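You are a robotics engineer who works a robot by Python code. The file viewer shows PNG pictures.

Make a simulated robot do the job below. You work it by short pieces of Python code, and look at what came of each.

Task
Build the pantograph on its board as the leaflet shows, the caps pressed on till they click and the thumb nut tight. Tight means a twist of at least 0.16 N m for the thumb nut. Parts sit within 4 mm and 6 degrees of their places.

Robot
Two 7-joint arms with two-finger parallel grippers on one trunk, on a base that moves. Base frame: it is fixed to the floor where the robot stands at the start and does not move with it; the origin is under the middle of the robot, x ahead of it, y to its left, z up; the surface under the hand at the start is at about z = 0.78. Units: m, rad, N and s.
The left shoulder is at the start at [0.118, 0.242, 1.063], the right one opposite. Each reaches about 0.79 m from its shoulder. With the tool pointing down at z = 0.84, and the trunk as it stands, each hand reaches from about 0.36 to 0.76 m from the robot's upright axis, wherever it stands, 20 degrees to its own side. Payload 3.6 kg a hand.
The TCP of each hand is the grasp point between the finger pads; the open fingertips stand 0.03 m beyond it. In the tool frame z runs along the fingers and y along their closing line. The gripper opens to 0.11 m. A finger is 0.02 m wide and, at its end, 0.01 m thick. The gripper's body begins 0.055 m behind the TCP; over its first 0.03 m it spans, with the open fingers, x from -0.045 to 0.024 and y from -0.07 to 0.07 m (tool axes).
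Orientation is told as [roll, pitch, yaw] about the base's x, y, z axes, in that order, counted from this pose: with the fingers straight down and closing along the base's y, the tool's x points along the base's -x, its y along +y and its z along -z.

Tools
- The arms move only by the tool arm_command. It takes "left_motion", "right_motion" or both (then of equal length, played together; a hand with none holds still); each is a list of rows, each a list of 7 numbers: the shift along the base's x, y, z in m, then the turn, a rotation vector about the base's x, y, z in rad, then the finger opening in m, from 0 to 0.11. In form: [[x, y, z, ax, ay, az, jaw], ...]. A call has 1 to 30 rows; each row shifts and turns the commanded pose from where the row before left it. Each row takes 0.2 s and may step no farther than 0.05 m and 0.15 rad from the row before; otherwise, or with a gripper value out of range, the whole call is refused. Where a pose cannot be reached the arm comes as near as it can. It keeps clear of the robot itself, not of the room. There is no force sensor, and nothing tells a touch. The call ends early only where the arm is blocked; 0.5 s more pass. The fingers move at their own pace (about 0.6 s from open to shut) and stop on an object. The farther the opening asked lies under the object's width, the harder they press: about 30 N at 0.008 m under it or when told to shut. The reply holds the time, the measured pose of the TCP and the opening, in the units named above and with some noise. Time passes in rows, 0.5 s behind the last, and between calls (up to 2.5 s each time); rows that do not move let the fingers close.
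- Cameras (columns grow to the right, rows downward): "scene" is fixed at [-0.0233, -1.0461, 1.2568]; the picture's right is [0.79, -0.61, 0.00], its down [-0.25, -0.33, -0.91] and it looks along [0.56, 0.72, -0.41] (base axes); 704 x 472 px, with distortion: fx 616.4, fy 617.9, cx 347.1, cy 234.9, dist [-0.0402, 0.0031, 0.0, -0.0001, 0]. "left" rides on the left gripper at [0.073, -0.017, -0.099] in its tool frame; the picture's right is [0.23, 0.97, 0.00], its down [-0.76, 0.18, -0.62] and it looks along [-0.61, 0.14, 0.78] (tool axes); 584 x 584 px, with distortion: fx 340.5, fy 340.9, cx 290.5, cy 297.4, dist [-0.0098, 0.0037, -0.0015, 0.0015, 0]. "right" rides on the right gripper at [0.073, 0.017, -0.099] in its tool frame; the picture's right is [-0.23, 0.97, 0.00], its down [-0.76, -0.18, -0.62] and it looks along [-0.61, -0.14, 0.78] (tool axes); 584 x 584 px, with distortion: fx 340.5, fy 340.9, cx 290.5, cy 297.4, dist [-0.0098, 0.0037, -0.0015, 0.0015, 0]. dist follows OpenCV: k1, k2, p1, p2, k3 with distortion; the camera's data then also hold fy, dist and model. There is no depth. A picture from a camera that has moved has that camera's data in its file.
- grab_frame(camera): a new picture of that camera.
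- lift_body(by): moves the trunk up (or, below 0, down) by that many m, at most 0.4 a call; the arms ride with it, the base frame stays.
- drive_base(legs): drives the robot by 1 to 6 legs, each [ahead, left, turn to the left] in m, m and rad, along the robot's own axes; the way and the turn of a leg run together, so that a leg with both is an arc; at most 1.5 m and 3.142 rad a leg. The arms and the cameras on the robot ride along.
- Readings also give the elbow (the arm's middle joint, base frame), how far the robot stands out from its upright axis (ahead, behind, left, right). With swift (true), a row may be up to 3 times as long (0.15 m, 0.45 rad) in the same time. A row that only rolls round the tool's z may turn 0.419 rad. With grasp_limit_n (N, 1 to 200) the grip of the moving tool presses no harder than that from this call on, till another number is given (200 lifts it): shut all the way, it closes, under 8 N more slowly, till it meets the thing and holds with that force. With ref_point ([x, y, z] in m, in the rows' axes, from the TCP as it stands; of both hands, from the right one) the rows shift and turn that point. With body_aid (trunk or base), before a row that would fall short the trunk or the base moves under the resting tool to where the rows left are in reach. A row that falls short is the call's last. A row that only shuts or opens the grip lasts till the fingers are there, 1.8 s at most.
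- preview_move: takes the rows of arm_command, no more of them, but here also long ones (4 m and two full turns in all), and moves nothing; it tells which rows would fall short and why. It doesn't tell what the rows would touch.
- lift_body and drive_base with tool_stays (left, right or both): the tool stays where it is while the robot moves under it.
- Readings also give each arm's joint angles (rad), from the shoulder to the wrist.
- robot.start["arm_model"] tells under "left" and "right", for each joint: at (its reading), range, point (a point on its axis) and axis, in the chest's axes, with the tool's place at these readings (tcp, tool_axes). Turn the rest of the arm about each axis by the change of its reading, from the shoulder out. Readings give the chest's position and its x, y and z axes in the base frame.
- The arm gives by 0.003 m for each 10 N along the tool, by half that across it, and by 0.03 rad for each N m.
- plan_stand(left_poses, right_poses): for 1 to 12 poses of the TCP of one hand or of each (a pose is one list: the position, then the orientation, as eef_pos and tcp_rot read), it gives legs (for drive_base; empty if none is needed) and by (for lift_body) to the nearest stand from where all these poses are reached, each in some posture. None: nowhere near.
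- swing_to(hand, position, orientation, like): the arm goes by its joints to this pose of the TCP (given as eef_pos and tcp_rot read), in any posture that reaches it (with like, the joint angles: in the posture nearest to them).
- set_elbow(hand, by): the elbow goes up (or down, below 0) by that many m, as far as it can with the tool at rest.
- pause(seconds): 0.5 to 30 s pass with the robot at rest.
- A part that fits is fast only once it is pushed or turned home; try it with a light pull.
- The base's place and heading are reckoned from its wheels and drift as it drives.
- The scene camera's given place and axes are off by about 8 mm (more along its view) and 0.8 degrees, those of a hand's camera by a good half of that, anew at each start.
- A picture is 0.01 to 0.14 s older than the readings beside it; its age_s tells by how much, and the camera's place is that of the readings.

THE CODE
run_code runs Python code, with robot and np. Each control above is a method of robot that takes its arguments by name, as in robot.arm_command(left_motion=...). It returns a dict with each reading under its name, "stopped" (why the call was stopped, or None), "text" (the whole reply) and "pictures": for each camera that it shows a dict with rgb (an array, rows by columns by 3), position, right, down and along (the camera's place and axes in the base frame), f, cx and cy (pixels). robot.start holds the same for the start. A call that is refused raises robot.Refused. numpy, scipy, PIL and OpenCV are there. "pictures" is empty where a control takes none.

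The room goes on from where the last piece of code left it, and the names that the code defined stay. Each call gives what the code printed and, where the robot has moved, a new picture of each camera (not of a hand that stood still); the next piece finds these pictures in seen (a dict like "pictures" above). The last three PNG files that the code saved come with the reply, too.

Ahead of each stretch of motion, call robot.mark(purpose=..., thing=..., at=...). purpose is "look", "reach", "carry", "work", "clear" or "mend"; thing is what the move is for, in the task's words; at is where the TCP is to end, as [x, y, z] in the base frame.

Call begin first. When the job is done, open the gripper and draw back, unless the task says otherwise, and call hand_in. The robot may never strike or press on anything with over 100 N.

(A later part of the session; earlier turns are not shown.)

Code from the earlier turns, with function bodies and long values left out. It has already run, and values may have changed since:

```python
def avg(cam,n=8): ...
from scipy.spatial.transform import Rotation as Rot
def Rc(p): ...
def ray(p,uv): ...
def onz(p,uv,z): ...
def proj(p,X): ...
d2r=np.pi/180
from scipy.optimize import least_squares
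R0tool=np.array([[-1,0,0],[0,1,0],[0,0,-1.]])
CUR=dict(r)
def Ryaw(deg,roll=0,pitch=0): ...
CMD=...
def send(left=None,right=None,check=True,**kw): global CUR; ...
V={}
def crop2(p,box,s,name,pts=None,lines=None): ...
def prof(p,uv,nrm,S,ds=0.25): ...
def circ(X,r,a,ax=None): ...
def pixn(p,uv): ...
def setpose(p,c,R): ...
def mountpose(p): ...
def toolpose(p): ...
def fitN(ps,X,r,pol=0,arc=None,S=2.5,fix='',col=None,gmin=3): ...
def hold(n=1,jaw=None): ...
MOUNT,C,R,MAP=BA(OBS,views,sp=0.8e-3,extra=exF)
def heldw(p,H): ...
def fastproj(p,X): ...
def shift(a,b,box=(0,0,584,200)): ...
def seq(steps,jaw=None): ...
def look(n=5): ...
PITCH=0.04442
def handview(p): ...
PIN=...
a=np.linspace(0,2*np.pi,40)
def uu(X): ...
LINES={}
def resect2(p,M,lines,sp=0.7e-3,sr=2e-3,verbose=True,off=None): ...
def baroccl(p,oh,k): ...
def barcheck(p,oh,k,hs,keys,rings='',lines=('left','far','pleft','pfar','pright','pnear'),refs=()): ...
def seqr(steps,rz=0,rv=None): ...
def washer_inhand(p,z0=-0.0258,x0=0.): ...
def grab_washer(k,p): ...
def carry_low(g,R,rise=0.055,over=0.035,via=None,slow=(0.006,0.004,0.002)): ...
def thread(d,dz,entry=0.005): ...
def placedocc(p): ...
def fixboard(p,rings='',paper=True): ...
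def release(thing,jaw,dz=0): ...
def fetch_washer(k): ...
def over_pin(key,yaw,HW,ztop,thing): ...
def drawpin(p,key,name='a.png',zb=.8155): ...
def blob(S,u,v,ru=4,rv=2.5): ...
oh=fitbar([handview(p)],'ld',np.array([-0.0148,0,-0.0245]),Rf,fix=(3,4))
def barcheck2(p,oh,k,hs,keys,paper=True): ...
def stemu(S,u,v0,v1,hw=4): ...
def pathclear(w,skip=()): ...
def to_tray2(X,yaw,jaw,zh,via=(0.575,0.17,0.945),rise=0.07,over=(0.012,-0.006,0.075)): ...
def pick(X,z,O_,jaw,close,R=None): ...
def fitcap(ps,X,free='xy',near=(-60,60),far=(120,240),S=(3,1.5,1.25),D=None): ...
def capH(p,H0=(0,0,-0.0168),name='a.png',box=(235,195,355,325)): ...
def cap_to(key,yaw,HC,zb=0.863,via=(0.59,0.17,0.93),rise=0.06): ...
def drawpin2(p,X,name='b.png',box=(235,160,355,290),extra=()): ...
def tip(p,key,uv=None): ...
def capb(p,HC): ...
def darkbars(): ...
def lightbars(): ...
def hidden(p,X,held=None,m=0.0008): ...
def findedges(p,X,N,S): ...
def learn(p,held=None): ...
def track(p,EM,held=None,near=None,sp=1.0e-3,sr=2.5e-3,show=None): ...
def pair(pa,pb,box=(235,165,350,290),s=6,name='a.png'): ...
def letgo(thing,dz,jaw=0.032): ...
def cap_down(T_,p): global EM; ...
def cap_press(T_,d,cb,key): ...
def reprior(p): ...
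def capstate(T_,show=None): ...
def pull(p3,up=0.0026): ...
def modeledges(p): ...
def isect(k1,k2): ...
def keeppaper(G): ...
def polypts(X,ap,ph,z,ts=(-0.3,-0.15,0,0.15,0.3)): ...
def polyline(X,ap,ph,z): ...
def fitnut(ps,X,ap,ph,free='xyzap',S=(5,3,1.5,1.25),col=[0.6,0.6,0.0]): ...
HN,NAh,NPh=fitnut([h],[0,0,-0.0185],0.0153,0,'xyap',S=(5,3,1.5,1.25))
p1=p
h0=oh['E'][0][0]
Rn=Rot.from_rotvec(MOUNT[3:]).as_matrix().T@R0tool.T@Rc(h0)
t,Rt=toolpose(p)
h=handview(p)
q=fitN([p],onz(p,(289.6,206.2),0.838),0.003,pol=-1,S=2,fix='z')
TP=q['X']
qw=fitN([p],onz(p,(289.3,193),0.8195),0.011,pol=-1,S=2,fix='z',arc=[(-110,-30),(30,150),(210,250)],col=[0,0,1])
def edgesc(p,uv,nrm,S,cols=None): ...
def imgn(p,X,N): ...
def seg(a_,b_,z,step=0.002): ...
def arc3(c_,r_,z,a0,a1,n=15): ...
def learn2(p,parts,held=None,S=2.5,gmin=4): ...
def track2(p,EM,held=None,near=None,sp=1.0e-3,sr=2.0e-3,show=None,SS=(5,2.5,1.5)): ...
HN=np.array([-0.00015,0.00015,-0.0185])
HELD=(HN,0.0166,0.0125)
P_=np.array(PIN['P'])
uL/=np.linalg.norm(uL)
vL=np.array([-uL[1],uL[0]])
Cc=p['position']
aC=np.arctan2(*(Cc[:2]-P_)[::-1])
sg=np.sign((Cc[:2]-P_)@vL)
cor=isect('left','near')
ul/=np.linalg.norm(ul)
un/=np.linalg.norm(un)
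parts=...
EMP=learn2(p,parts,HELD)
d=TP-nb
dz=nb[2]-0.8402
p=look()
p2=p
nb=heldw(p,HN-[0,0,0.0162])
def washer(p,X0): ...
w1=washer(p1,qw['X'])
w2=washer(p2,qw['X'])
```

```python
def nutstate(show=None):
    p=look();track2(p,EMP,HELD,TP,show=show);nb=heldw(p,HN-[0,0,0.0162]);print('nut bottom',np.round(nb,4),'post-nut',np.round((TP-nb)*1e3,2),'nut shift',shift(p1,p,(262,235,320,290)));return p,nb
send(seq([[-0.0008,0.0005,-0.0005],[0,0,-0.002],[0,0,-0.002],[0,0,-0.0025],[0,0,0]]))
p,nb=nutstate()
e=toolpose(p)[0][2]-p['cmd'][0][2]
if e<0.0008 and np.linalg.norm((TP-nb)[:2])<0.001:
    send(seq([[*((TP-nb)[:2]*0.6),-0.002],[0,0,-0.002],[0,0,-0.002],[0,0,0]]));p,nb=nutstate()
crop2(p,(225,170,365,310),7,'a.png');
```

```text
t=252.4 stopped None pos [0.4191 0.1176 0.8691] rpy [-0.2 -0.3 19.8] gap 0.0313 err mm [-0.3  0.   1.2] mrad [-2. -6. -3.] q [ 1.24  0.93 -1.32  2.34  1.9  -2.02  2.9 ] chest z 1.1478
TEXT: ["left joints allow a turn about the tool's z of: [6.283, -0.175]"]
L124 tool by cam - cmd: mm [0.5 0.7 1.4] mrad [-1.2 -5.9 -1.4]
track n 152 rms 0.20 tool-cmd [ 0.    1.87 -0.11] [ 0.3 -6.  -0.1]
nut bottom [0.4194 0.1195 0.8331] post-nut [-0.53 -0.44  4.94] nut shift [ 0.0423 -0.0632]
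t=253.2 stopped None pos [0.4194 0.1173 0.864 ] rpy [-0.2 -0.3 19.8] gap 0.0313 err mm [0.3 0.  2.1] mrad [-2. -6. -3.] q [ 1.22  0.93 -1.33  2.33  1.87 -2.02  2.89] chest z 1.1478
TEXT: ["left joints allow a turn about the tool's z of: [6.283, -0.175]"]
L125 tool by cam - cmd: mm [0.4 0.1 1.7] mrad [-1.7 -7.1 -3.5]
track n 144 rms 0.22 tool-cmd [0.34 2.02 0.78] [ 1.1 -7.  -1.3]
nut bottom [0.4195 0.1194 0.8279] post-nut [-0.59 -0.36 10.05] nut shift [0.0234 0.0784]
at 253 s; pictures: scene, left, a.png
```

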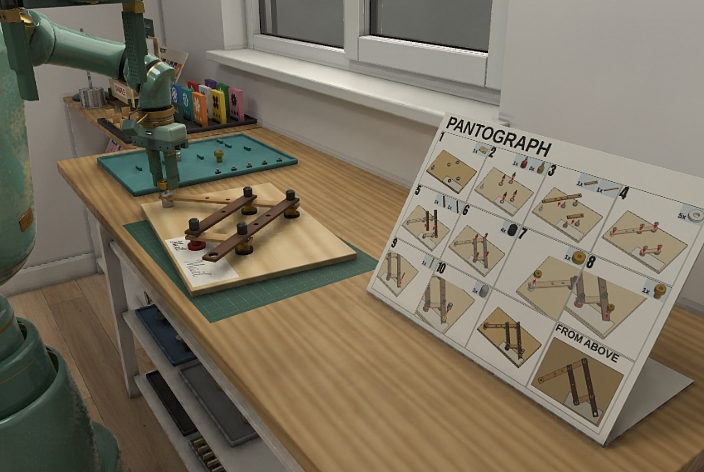

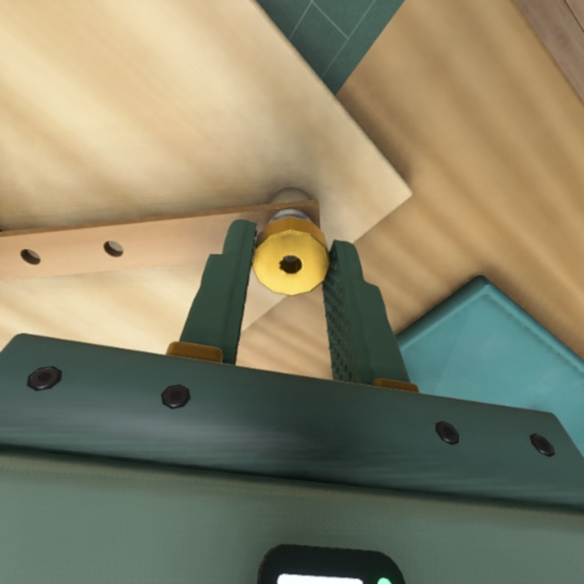

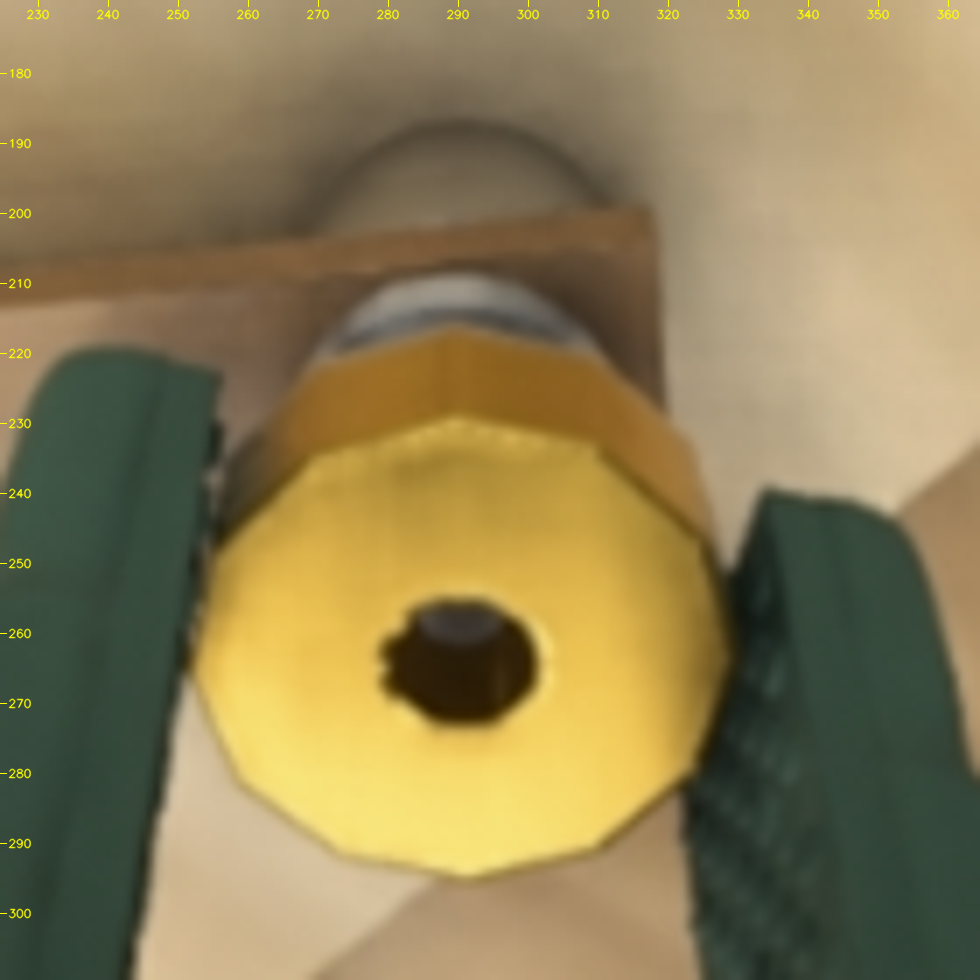

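```python
send(seq([[-0.0003,-0.0002,-0.0012],[0,0,-0.0013],[0,0,0]]));p,nb=nutstate()
S,_=avg('scene',12);crop2(S,(145,160,195,212),18,'s1.png')
```

```text
t=254.1 stopped None pos [0.419  0.1169 0.861 ] rpy [-0.2 -0.4 19.7] gap 0.0313 err mm [ 0.2 -0.2  1.6] mrad [-1. -8. -6.] q [ 1.21  0.93 -1.33  2.33  1.86 -2.01  2.89] chest z 1.1478
TEXT: ["left joints allow a turn about the tool's z of: [6.283, -0.175]"]
L126 tool by cam - cmd: mm [-0.7 -0.3  1.6] mrad [-1.2 -7.3 -5.4]
track n 141 rms 0.21 tool-cmd [0.69 2.22 0.58] [ 1.5 -7.8 -2.2]
nut bottom [0.4196 0.1195 0.8253] post-nut [-0.66 -0.38 12.75] nut shift [-0.1989  1.1905]
at 254 s; pictures: scene, s1.png
```

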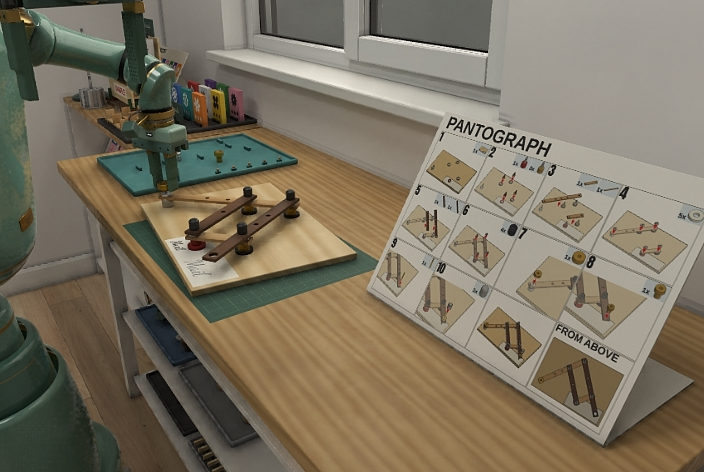

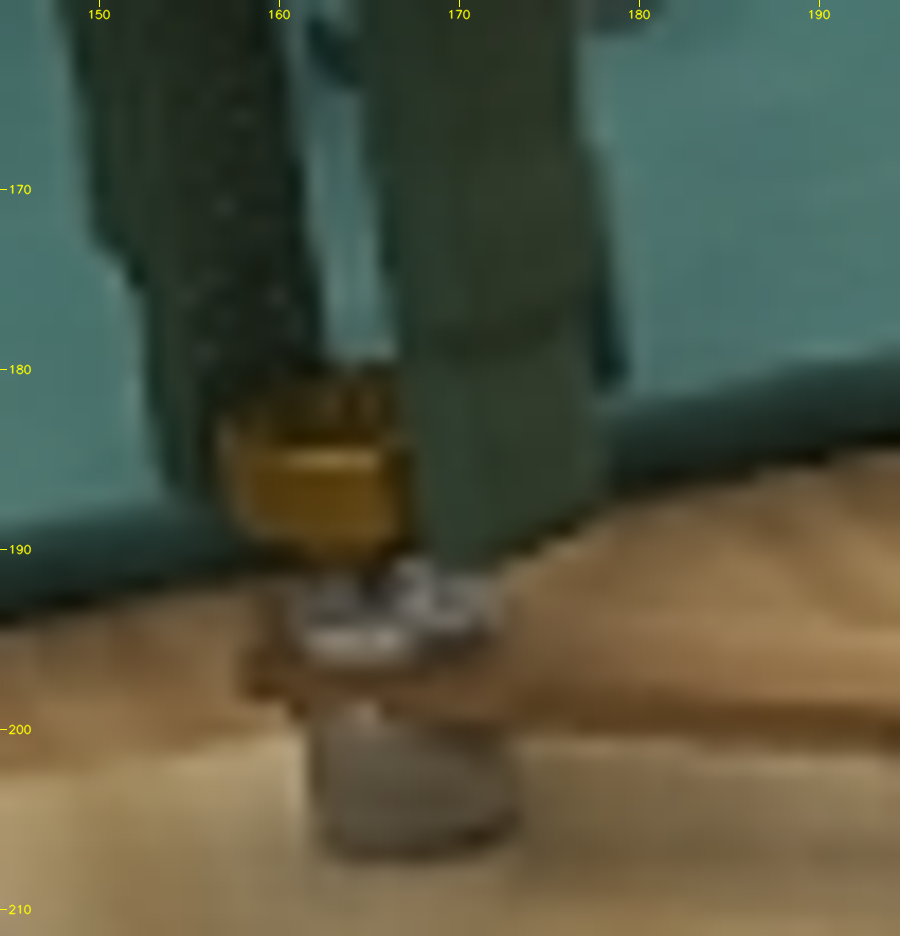

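```python
pair(V['L125'],p,box=(235,180,345,305),s=7)
print(shift(p1,p,(265,280,320,300)),shift(p1,p,(265,222,320,245)))
```

```text
[0.8808 0.2107] [-0.9169  0.9268]
at 254 s; pictures: a.png
```

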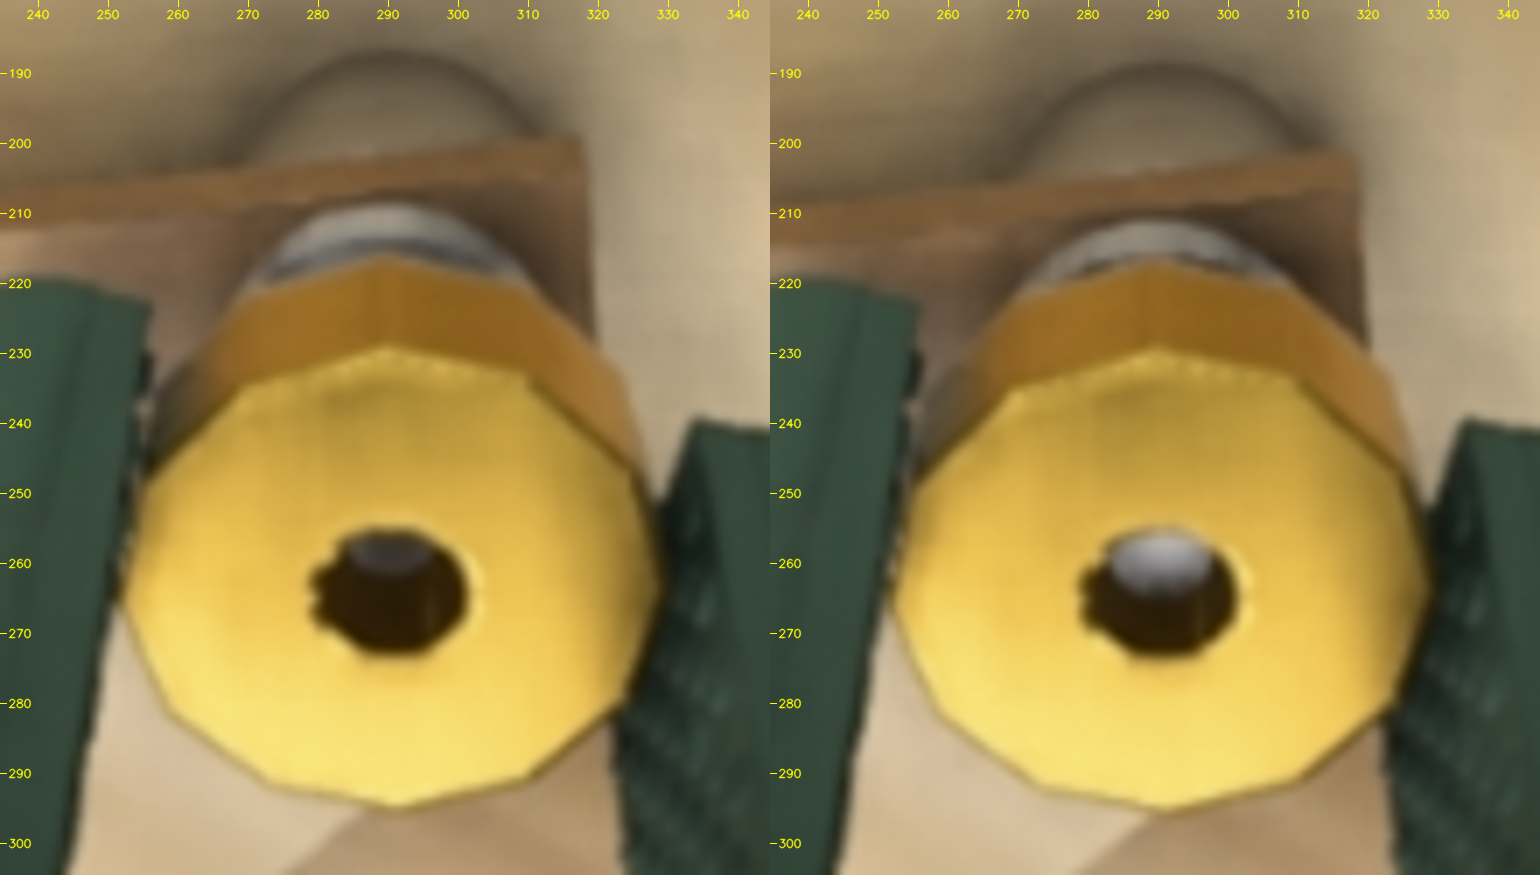

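```python
send(seq([[0.0006,0.0003,-0.0012],[0,0,-0.0012],[0,0,-0.0011],[0,0,0]]));p,nb=nutstate()
pair(V['L126'],p,box=(235,180,345,305),s=7)
```

```text
t=255.0 stopped None pos [0.4193 0.1176 0.8596] rpy [-0.1 -0.2 19.7] gap 0.0313 err mm [-0.1  0.2  3.7] mrad [ 0. -4. -5.] q [ 1.21  0.93 -1.33  2.32  1.86 -2.    2.88] chest z 1.148
TEXT: ["left joints allow a turn about the tool's z of: [6.283, -0.175]"]
L127 tool by cam - cmd: mm [-0.5  0.6  3.4] mrad [-0.4 -3.7 -6.3]
track n 142 rms 0.21 tool-cmd [0.55 1.92 2.39] [ 2.  -3.6 -4.4]
nut bottom [0.4199 0.1195 0.8236] post-nut [-0.98 -0.39 14.44] nut shift [-0.5423  2.8242]
at 255 s; pictures: scene, a.png
```

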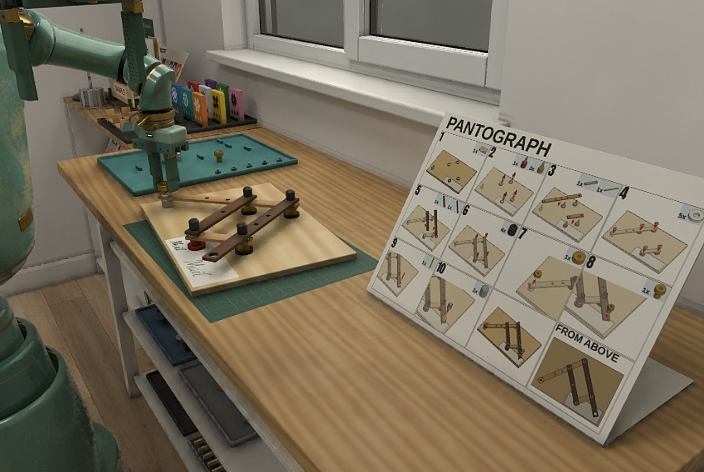

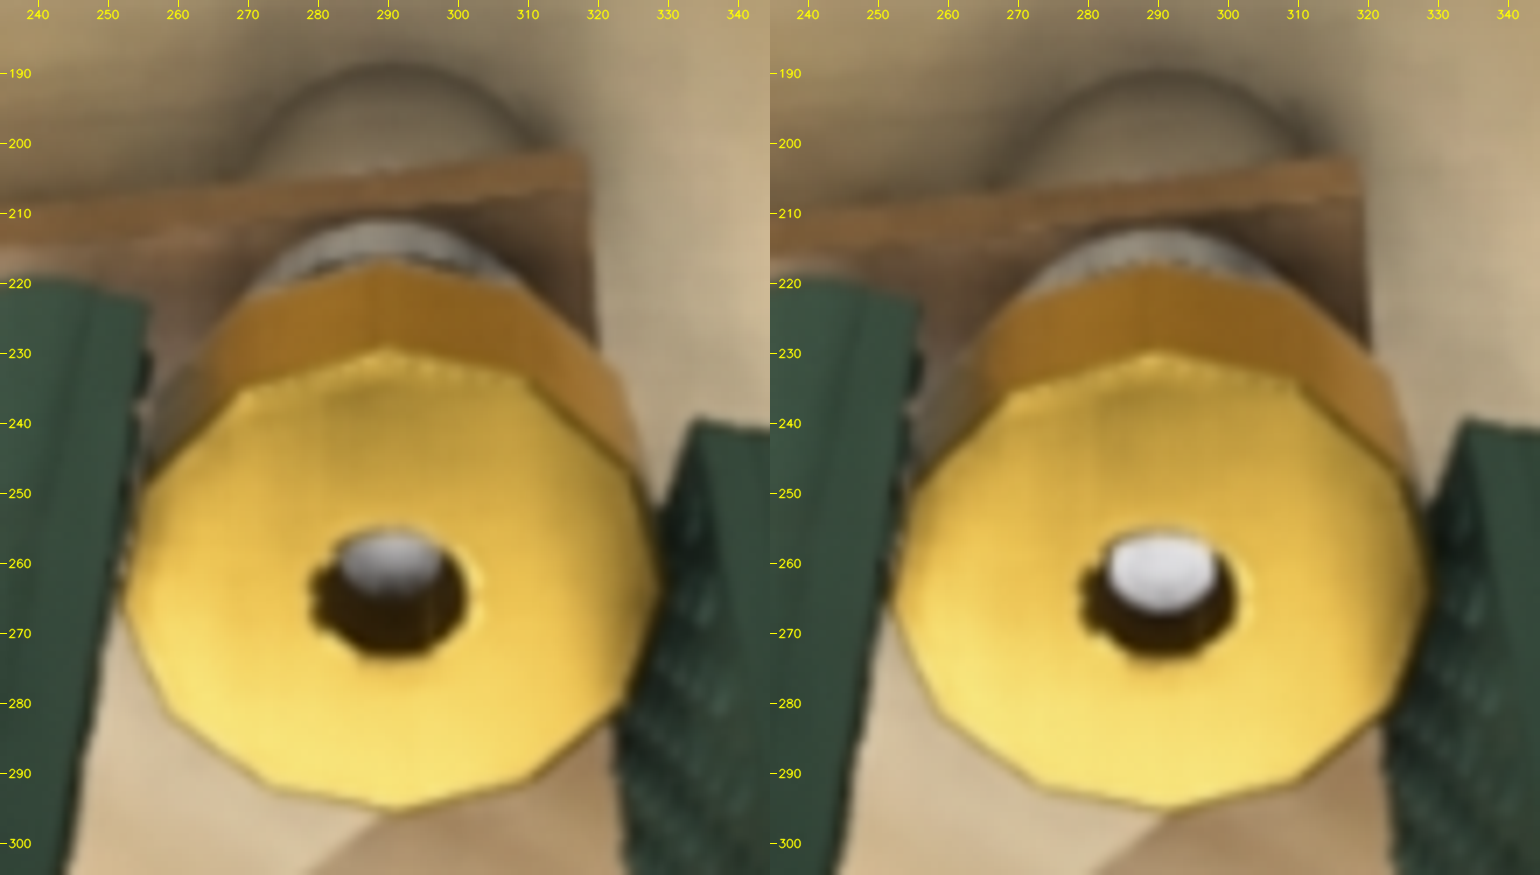

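```python
def roll(steps,jaw=None):
    c,R,j=CMD['left'];out=[]
    for s in steps:
        if np.ndim(s)==0: R=Rot.from_rotvec([0,0,-s]).as_matrix()@R
        else: R=Rot.from_rotvec([0,0,-s[0]]).as_matrix()@R;c=c+np.array(s[1:4],float)
        out.append((c,R,j if jaw is None else jaw))
    return out
def tipin(p):
    h=handview(p);im=p['f32'][250:282,276:306];m=im[:,:,2];w_=np.clip(m-0.55*m.max(),0,None)*(im[:,:,2]>0.85*im[:,:,0]);U,Vv=np.meshgrid(np.arange(276,306),np.arange(250,282))
    return np.array([(w_*U).sum(),(w_*Vv).sum()])/w_.sum()
def nutturn(p):
    h=handview(p);X,ap,ph_=fitnut([h],HN,0.0155,NPH[0],'xyap',S=(3,2,1.25),col=[0.5,0.5,-0.7]);print('tip px',tipin(p));return X,ph_
NPH=[0.0];pt0=p;nutturn(p)
robot.mark(purpose='work',thing='thumb nut',at=[*PIN['P'],0.856])
send(roll([0.15,0.3,0.38,0.38,0.38,0.33,0.18,0]));p=look();nutturn(p)
pair(pt0,p,box=(235,180,345,305),s=7)
```

```text
nut [ -0.06   0.16 -18.5   15.16] flat normal 0.52 deg rms 0.16 54
tip px [290.5711 260.7014]
t=256.8 stopped None pos [0.4174 0.1173 0.8599] rpy [   0.1   -0.2 -100.6] gap 0.0313 err mm [-2.  -0.1  4. ] mrad [-3. -1. -4.] q [ 1.05  0.9  -1.15  2.32  1.9  -2.15  0.82] chest z 1.1479
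TEXT: ["left joints allow a turn about the tool's z of: [4.189, -2.269]"]
L128 tool by cam - cmd: mm [-1.6  0.3  3.8] mrad [-4.2 -0.8 -3.4]
nut [ -0.63   0.32 -18.5   15.3 ] flat normal 0.25 deg rms 0.24 30
tip px [290.4093 262.1315]
at 257 s; pictures: scene, left, a.png
```

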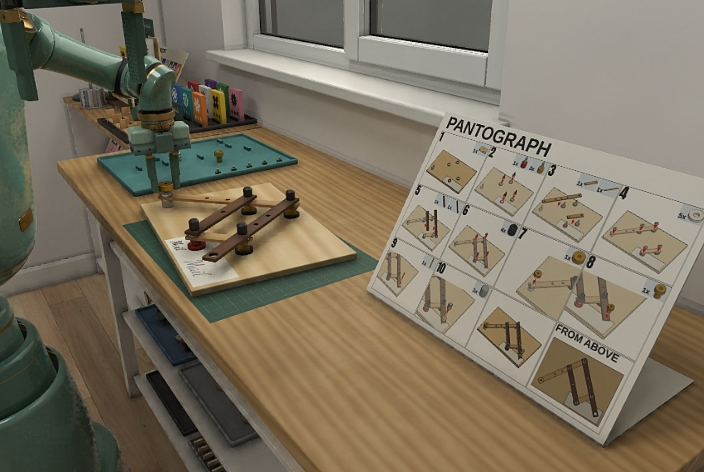

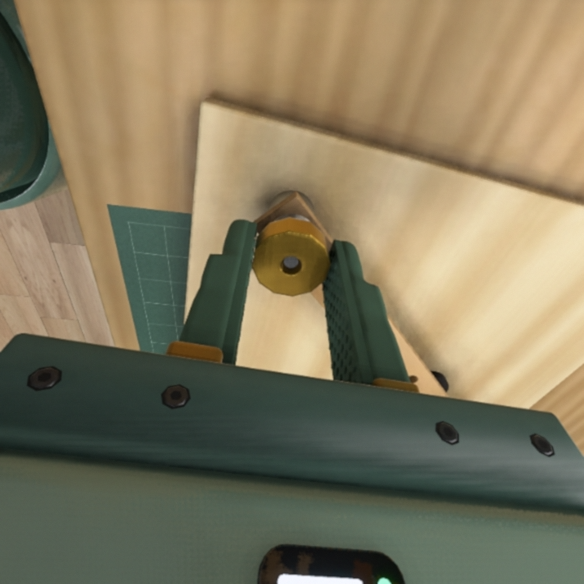

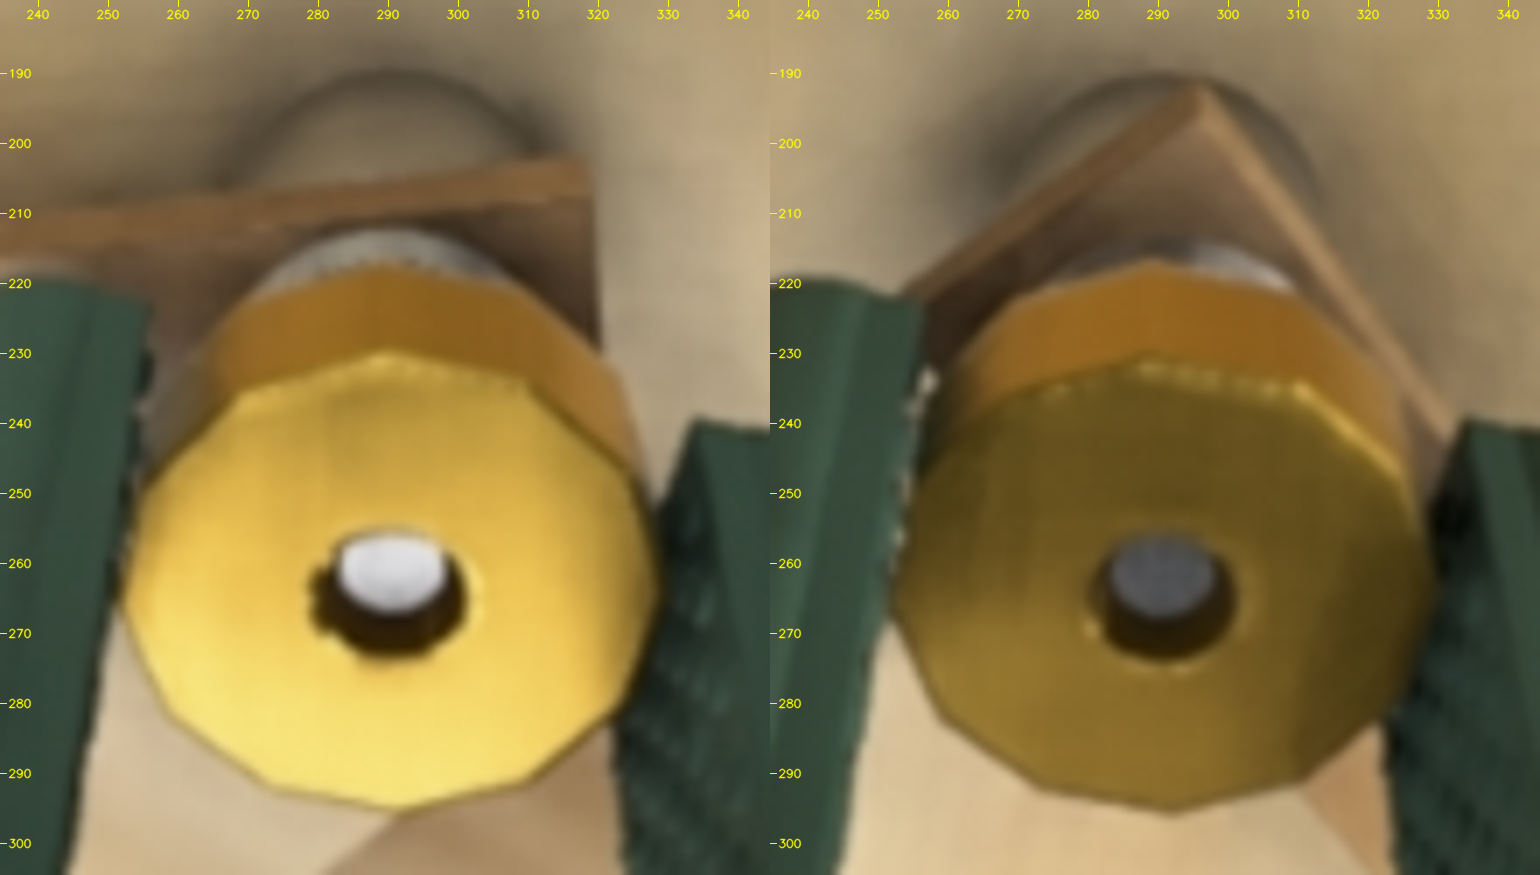

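```python
pt1=p
send(roll([0.18,0.35]+[0.4]*7+[0.33,0.2,0.09,0]));p=look();nutturn(p)
pair(pt1,p,box=(235,180,345,305),s=7)
S,_=avg('scene',12);crop2(S,(145,160,195,212),18,'s1.png')
```

```text
t=259.6 stopped None pos [0.4187 0.118  0.8579] rpy [-0.1 -0.3 33. ] gap 0.0313 err mm [-0.7  0.6  2. ] mrad [ 1. -5. -6.] q [ 0.75  0.76 -0.8   2.32  2.06 -2.58 -2.96] chest z 1.1481
TEXT: ["left joints allow a turn about the tool's z of: [0.175, -6.109]"]
L129 tool by cam - cmd: mm [-0.4  0.6  1.6] mrad [ 0.4 -4.8 -4.3]
nut [  0.21   0.11 -18.5   15.21] flat normal 0.85 deg rms 0.20 49
tip px [290.248 262.894]
at 260 s; pictures: scene, left, a.png, s1.png
```

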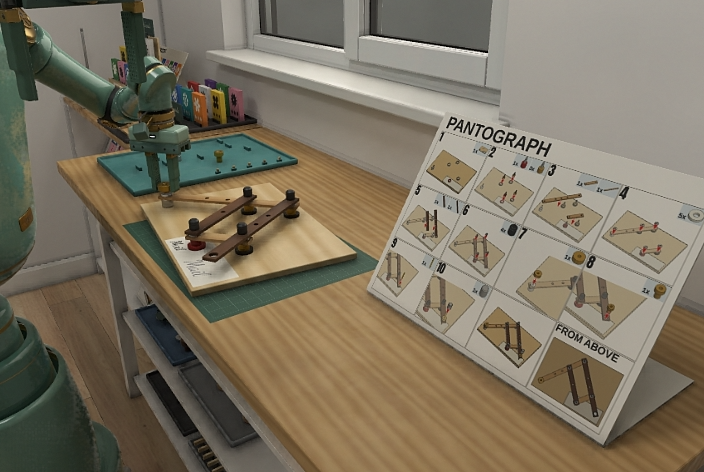

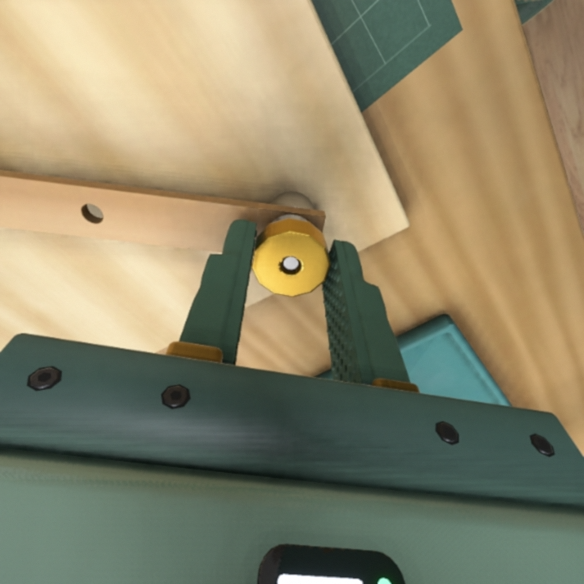

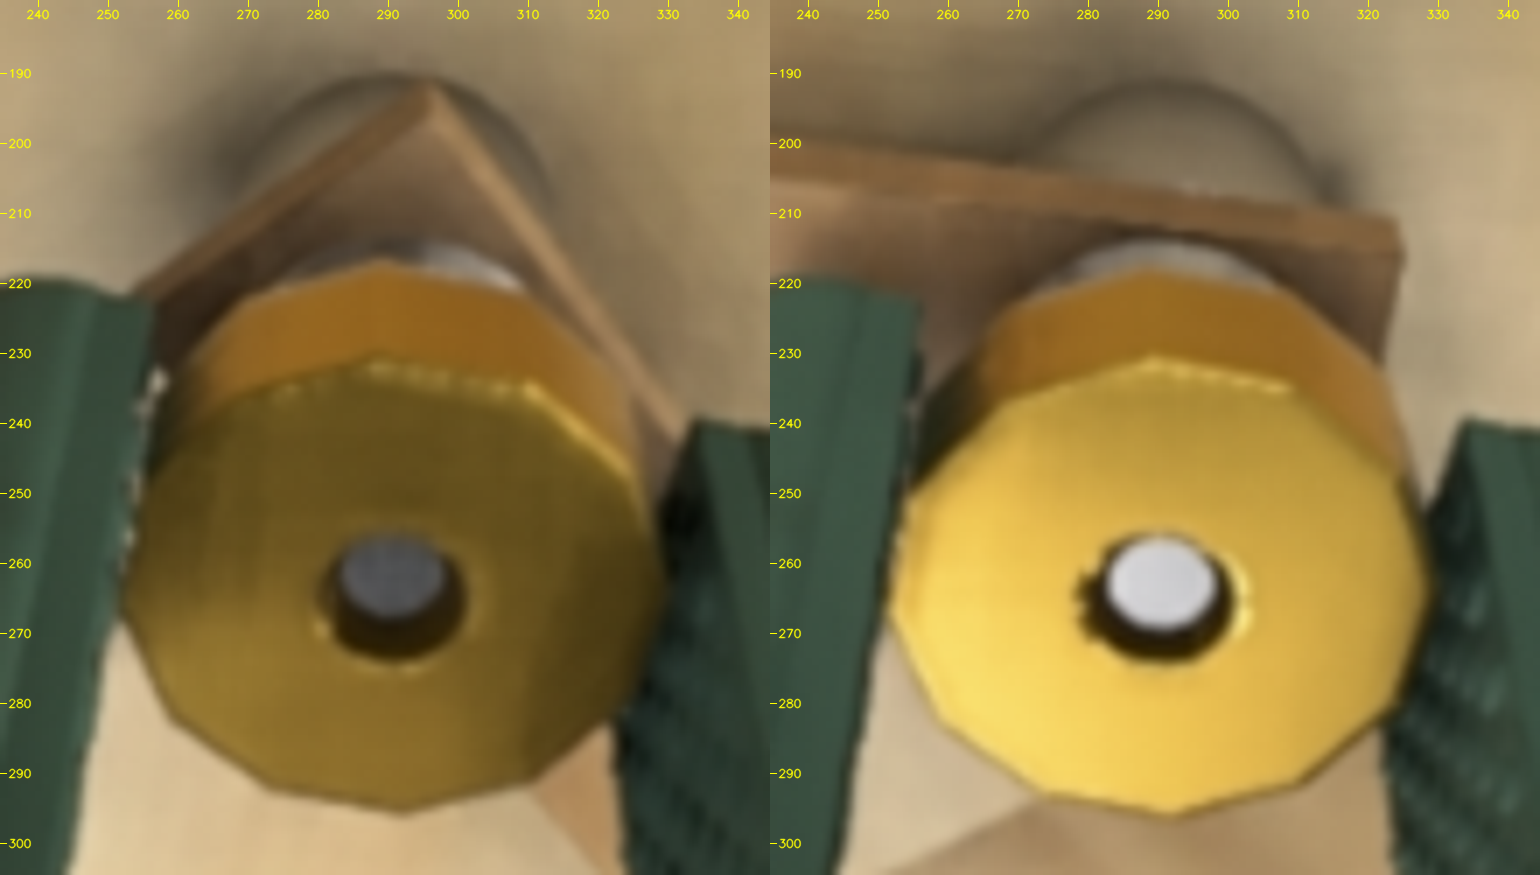

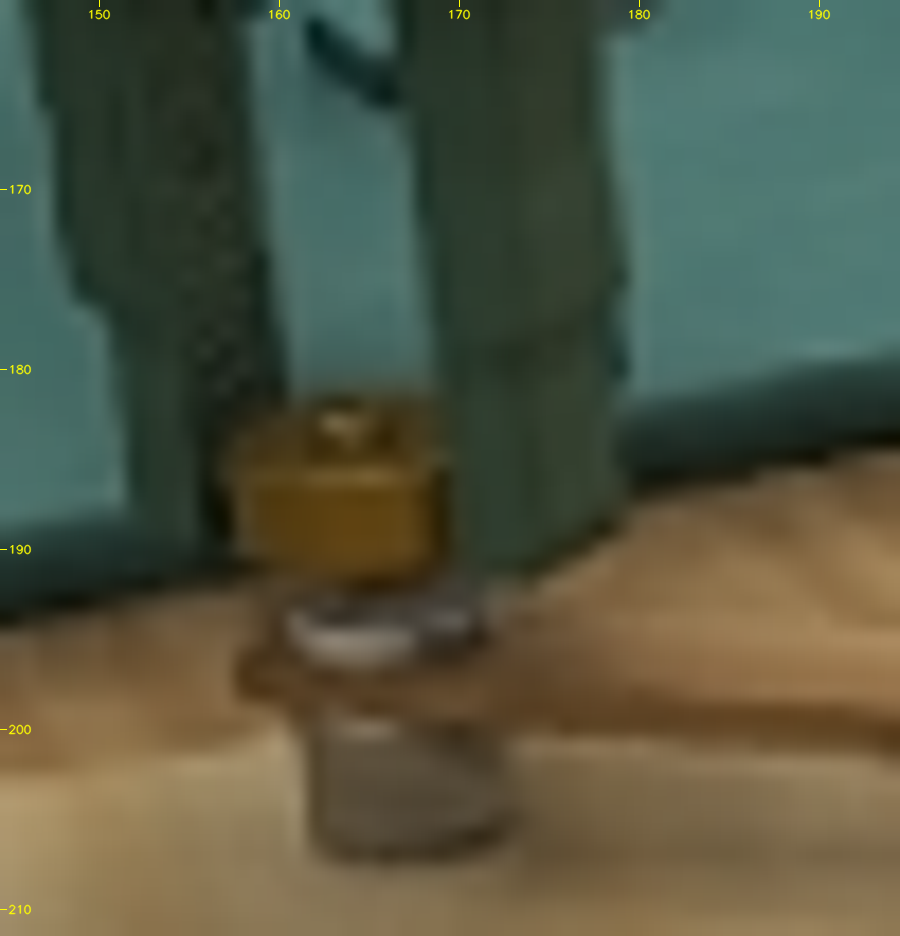

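```python
track2(p,EMP,HELD,TP,SS=(7,3,1.5));print('nut bottom',heldw(p,HN-[0,0,0.0162]))
pt2=p
def profile_steps(total,vmax=0.41,ramp=(0.2,0.34)):
    n=int(np.ceil((abs(total)-2*sum(ramp))/vmax));mid=(abs(total)-2*sum(ramp))/n
    return [np.sign(total)*s for s in list(ramp)+[mid]*n+list(ramp)[::-1]]
robot.mark(purpose='reach',thing='thumb nut',at=[*PIN['P'],0.856])
w=hold(1,0.044)+roll(profile_steps(-330*d2r)+[0],jaw=0.044)
send(w);p=look()
h=handview(p);nutturn(p);track2(p,EMP,None,TP,SS=(7,3,1.5))
pair(pt2,p,box=(235,180,345,305),s=7)
```

```text
track n 121 rms 0.27 tool-cmd [-0.07  2.15  1.29] [ 1.4 -5.2  3.3]
nut bottom [0.4193 0.1196 0.8225]
t=264.0 stopped None pos [0.4173 0.118  0.8575] rpy [0.  0.  3.3] gap 0.0434 err mm [-2.1  0.6  1.6] mrad [ 0.  0. -1.] q [ 1.28  0.94 -1.42  2.32  1.83 -1.93  2.57] chest z 1.1479
TEXT: ["left joints allow a turn about the tool's z of: [5.934, -0.349]"]
L130 tool by cam - cmd: mm [-0.2  0.4  0.7] mrad [ 0.4  1.2 -2.7]
nut [  1.47   0.3  -18.5   15.26] flat normal 1.04 deg rms 0.13 60
tip px [290.2529 264.9061]
track n 139 rms 0.35 tool-cmd [-0.09  1.91 -0.08] [-0.9 -0.3 -2.8]
at 264 s; pictures: scene, left, a.png
```

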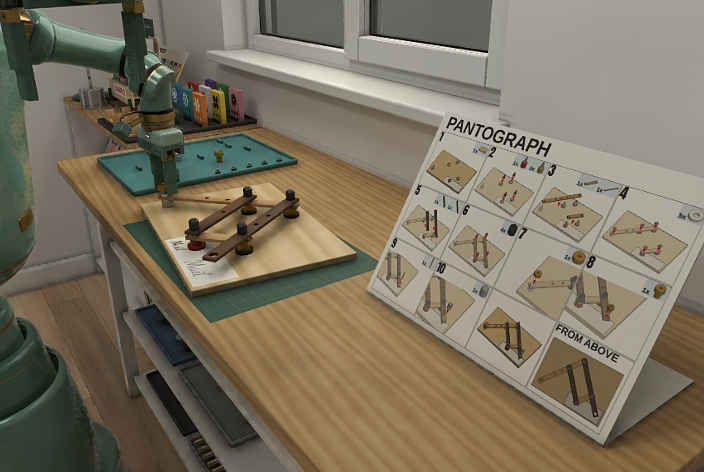

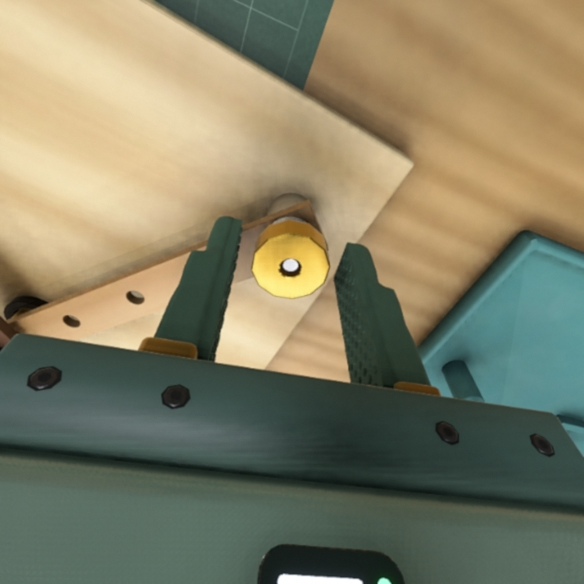

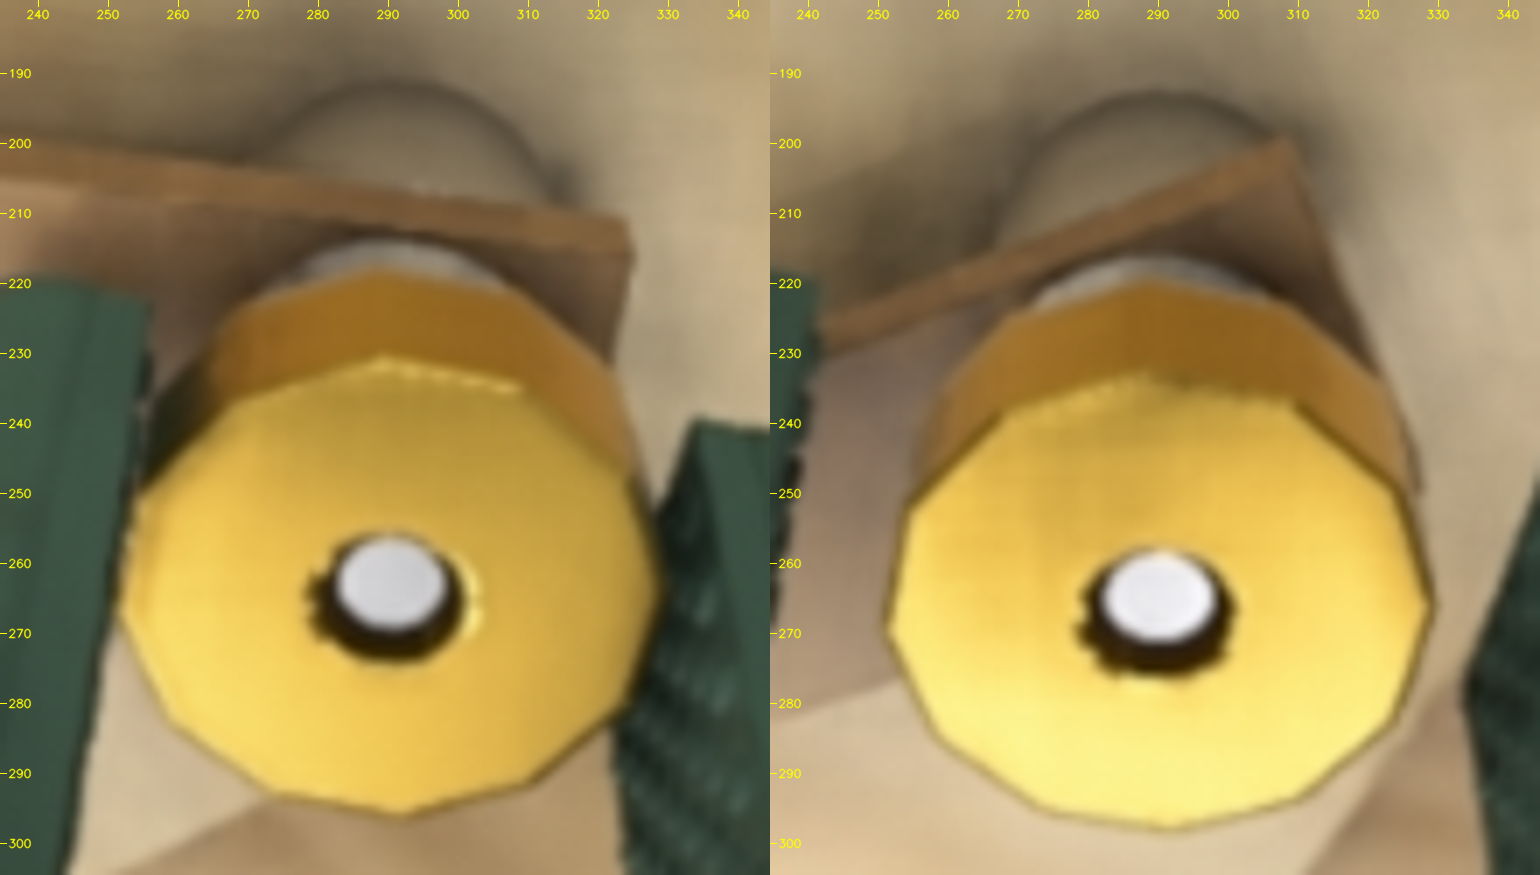

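```python
pt3=p
robot.mark(purpose='work',thing='thumb nut',at=[*PIN['P'],0.854])
send(hold(3,0.018));p=look();pt4=p;nutturn(p)
assert CUR['left_finger_gap']<0.0325
send(roll([(0.14,0,0,-0.0007),0.3]+[0.39]*6+[0.3,0.16,0]));p=look();nutturn(p);pt5=p
pair(pt4,p,box=(235,180,345,305),s=7)
```

```text
t=265.6 stopped None pos [0.4174 0.1178 0.8577] rpy [0.  0.1 3.3] gap 0.0306 err mm [-2.   0.4  1.8] mrad [-0.  2. -1.] q [ 1.28  0.94 -1.42  2.31  1.84 -1.93  2.57] chest z 1.1479
TEXT: ["left joints allow a turn about the tool's z of: [5.934, -0.349]"]
L131 tool by cam - cmd: mm [-0.5  0.7  0.8] mrad [-0.4  2.4 -0.2]
nut [  1.38   0.34 -18.5   15.19] flat normal 0.55 deg rms 0.17 48
tip px [290.3031 264.6937]
t=268.0 stopped None pos [0.417  0.1177 0.857 ] rpy [ -0.3  -0.1 177.3] gap 0.0306 err mm [-2.4  0.3  1.8] mrad [ 6.  1. -7.] q [ 1.02  0.88 -1.13  2.31  1.91 -2.18 -0.6 ] chest z 1.1484
TEXT: ["left joints allow a turn about the tool's z of: [2.618, -3.665]"]
L132 tool by cam - cmd: mm [-0.4  1.6  0.8] mrad [ 5.   0.1 -5.7]
nut [  0.58   0.36 -18.5   15.47] flat normal 0.56 deg rms 0.27 35
tip px [290.4486 265.4665]
at 268 s; pictures: scene, left, a.png
```

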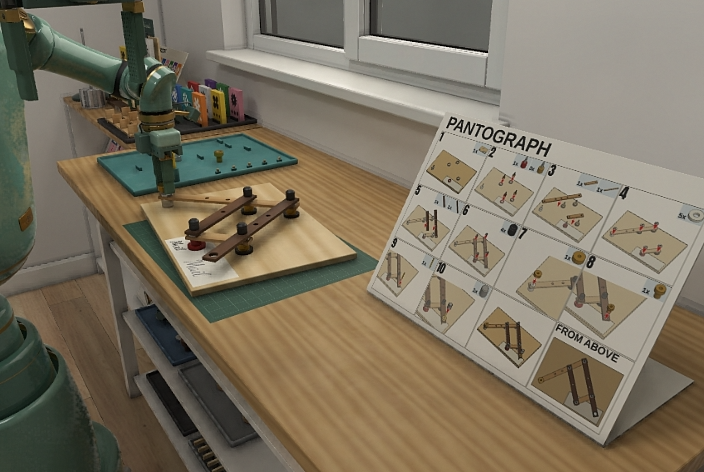

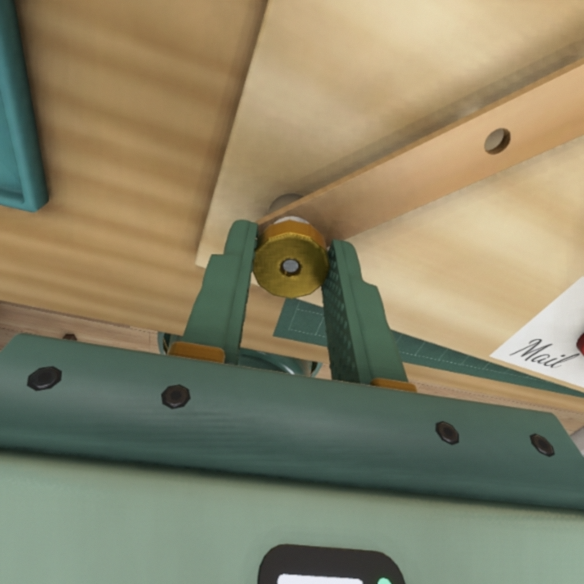

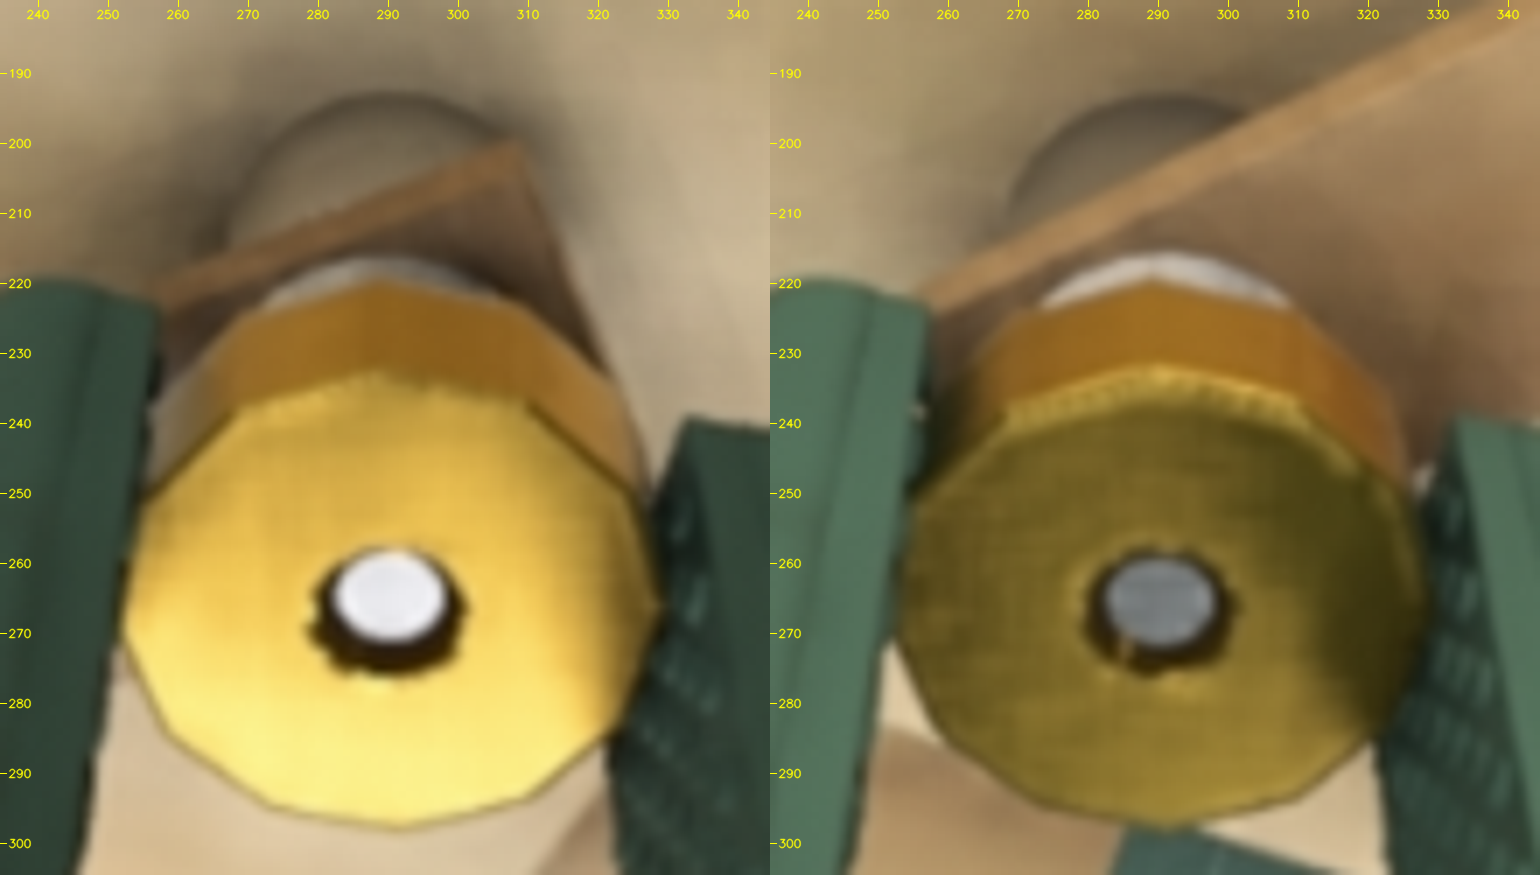

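```python
send(roll([(0.14,0,0,-0.0006),0.3]+[0.39]*4+[0.3,0.16,0.058,0]));p=look();nutturn(p);pt6=p
track2(p,EMP,HELD,TP,SS=(7,3,1.5));print('TCP z',toolpose(p)[0][2])
pair(pt4,p,box=(235,180,345,305),s=7)
```

```text
t=270.0 stopped None pos [0.4181 0.1176 0.8574] rpy [-0.1 -0.2 33.2] gap 0.0308 err mm [-1.3  0.2  2.8] mrad [ 1. -4. -4.] q [ 0.76  0.76 -0.82  2.31  2.05 -2.56 -2.97] chest z 1.148
TEXT: ["left joints allow a turn about the tool's z of: [0.175, -6.109]"]
L133 tool by cam - cmd: mm [-0.1  0.1  0.6] mrad [ 1.7 -4.6 -1.9]
nut [  1.07   0.22 -18.5   15.31] flat normal -0.64 deg rms 0.18 44
tip px [290.0709 266.1728]
track n 122 rms 0.26 tool-cmd [-0.4   1.96  0.73] [ 2.7 -4.5  4.6]
TCP z 0.8552988957094332
at 270 s; pictures: scene, left, a.png
```

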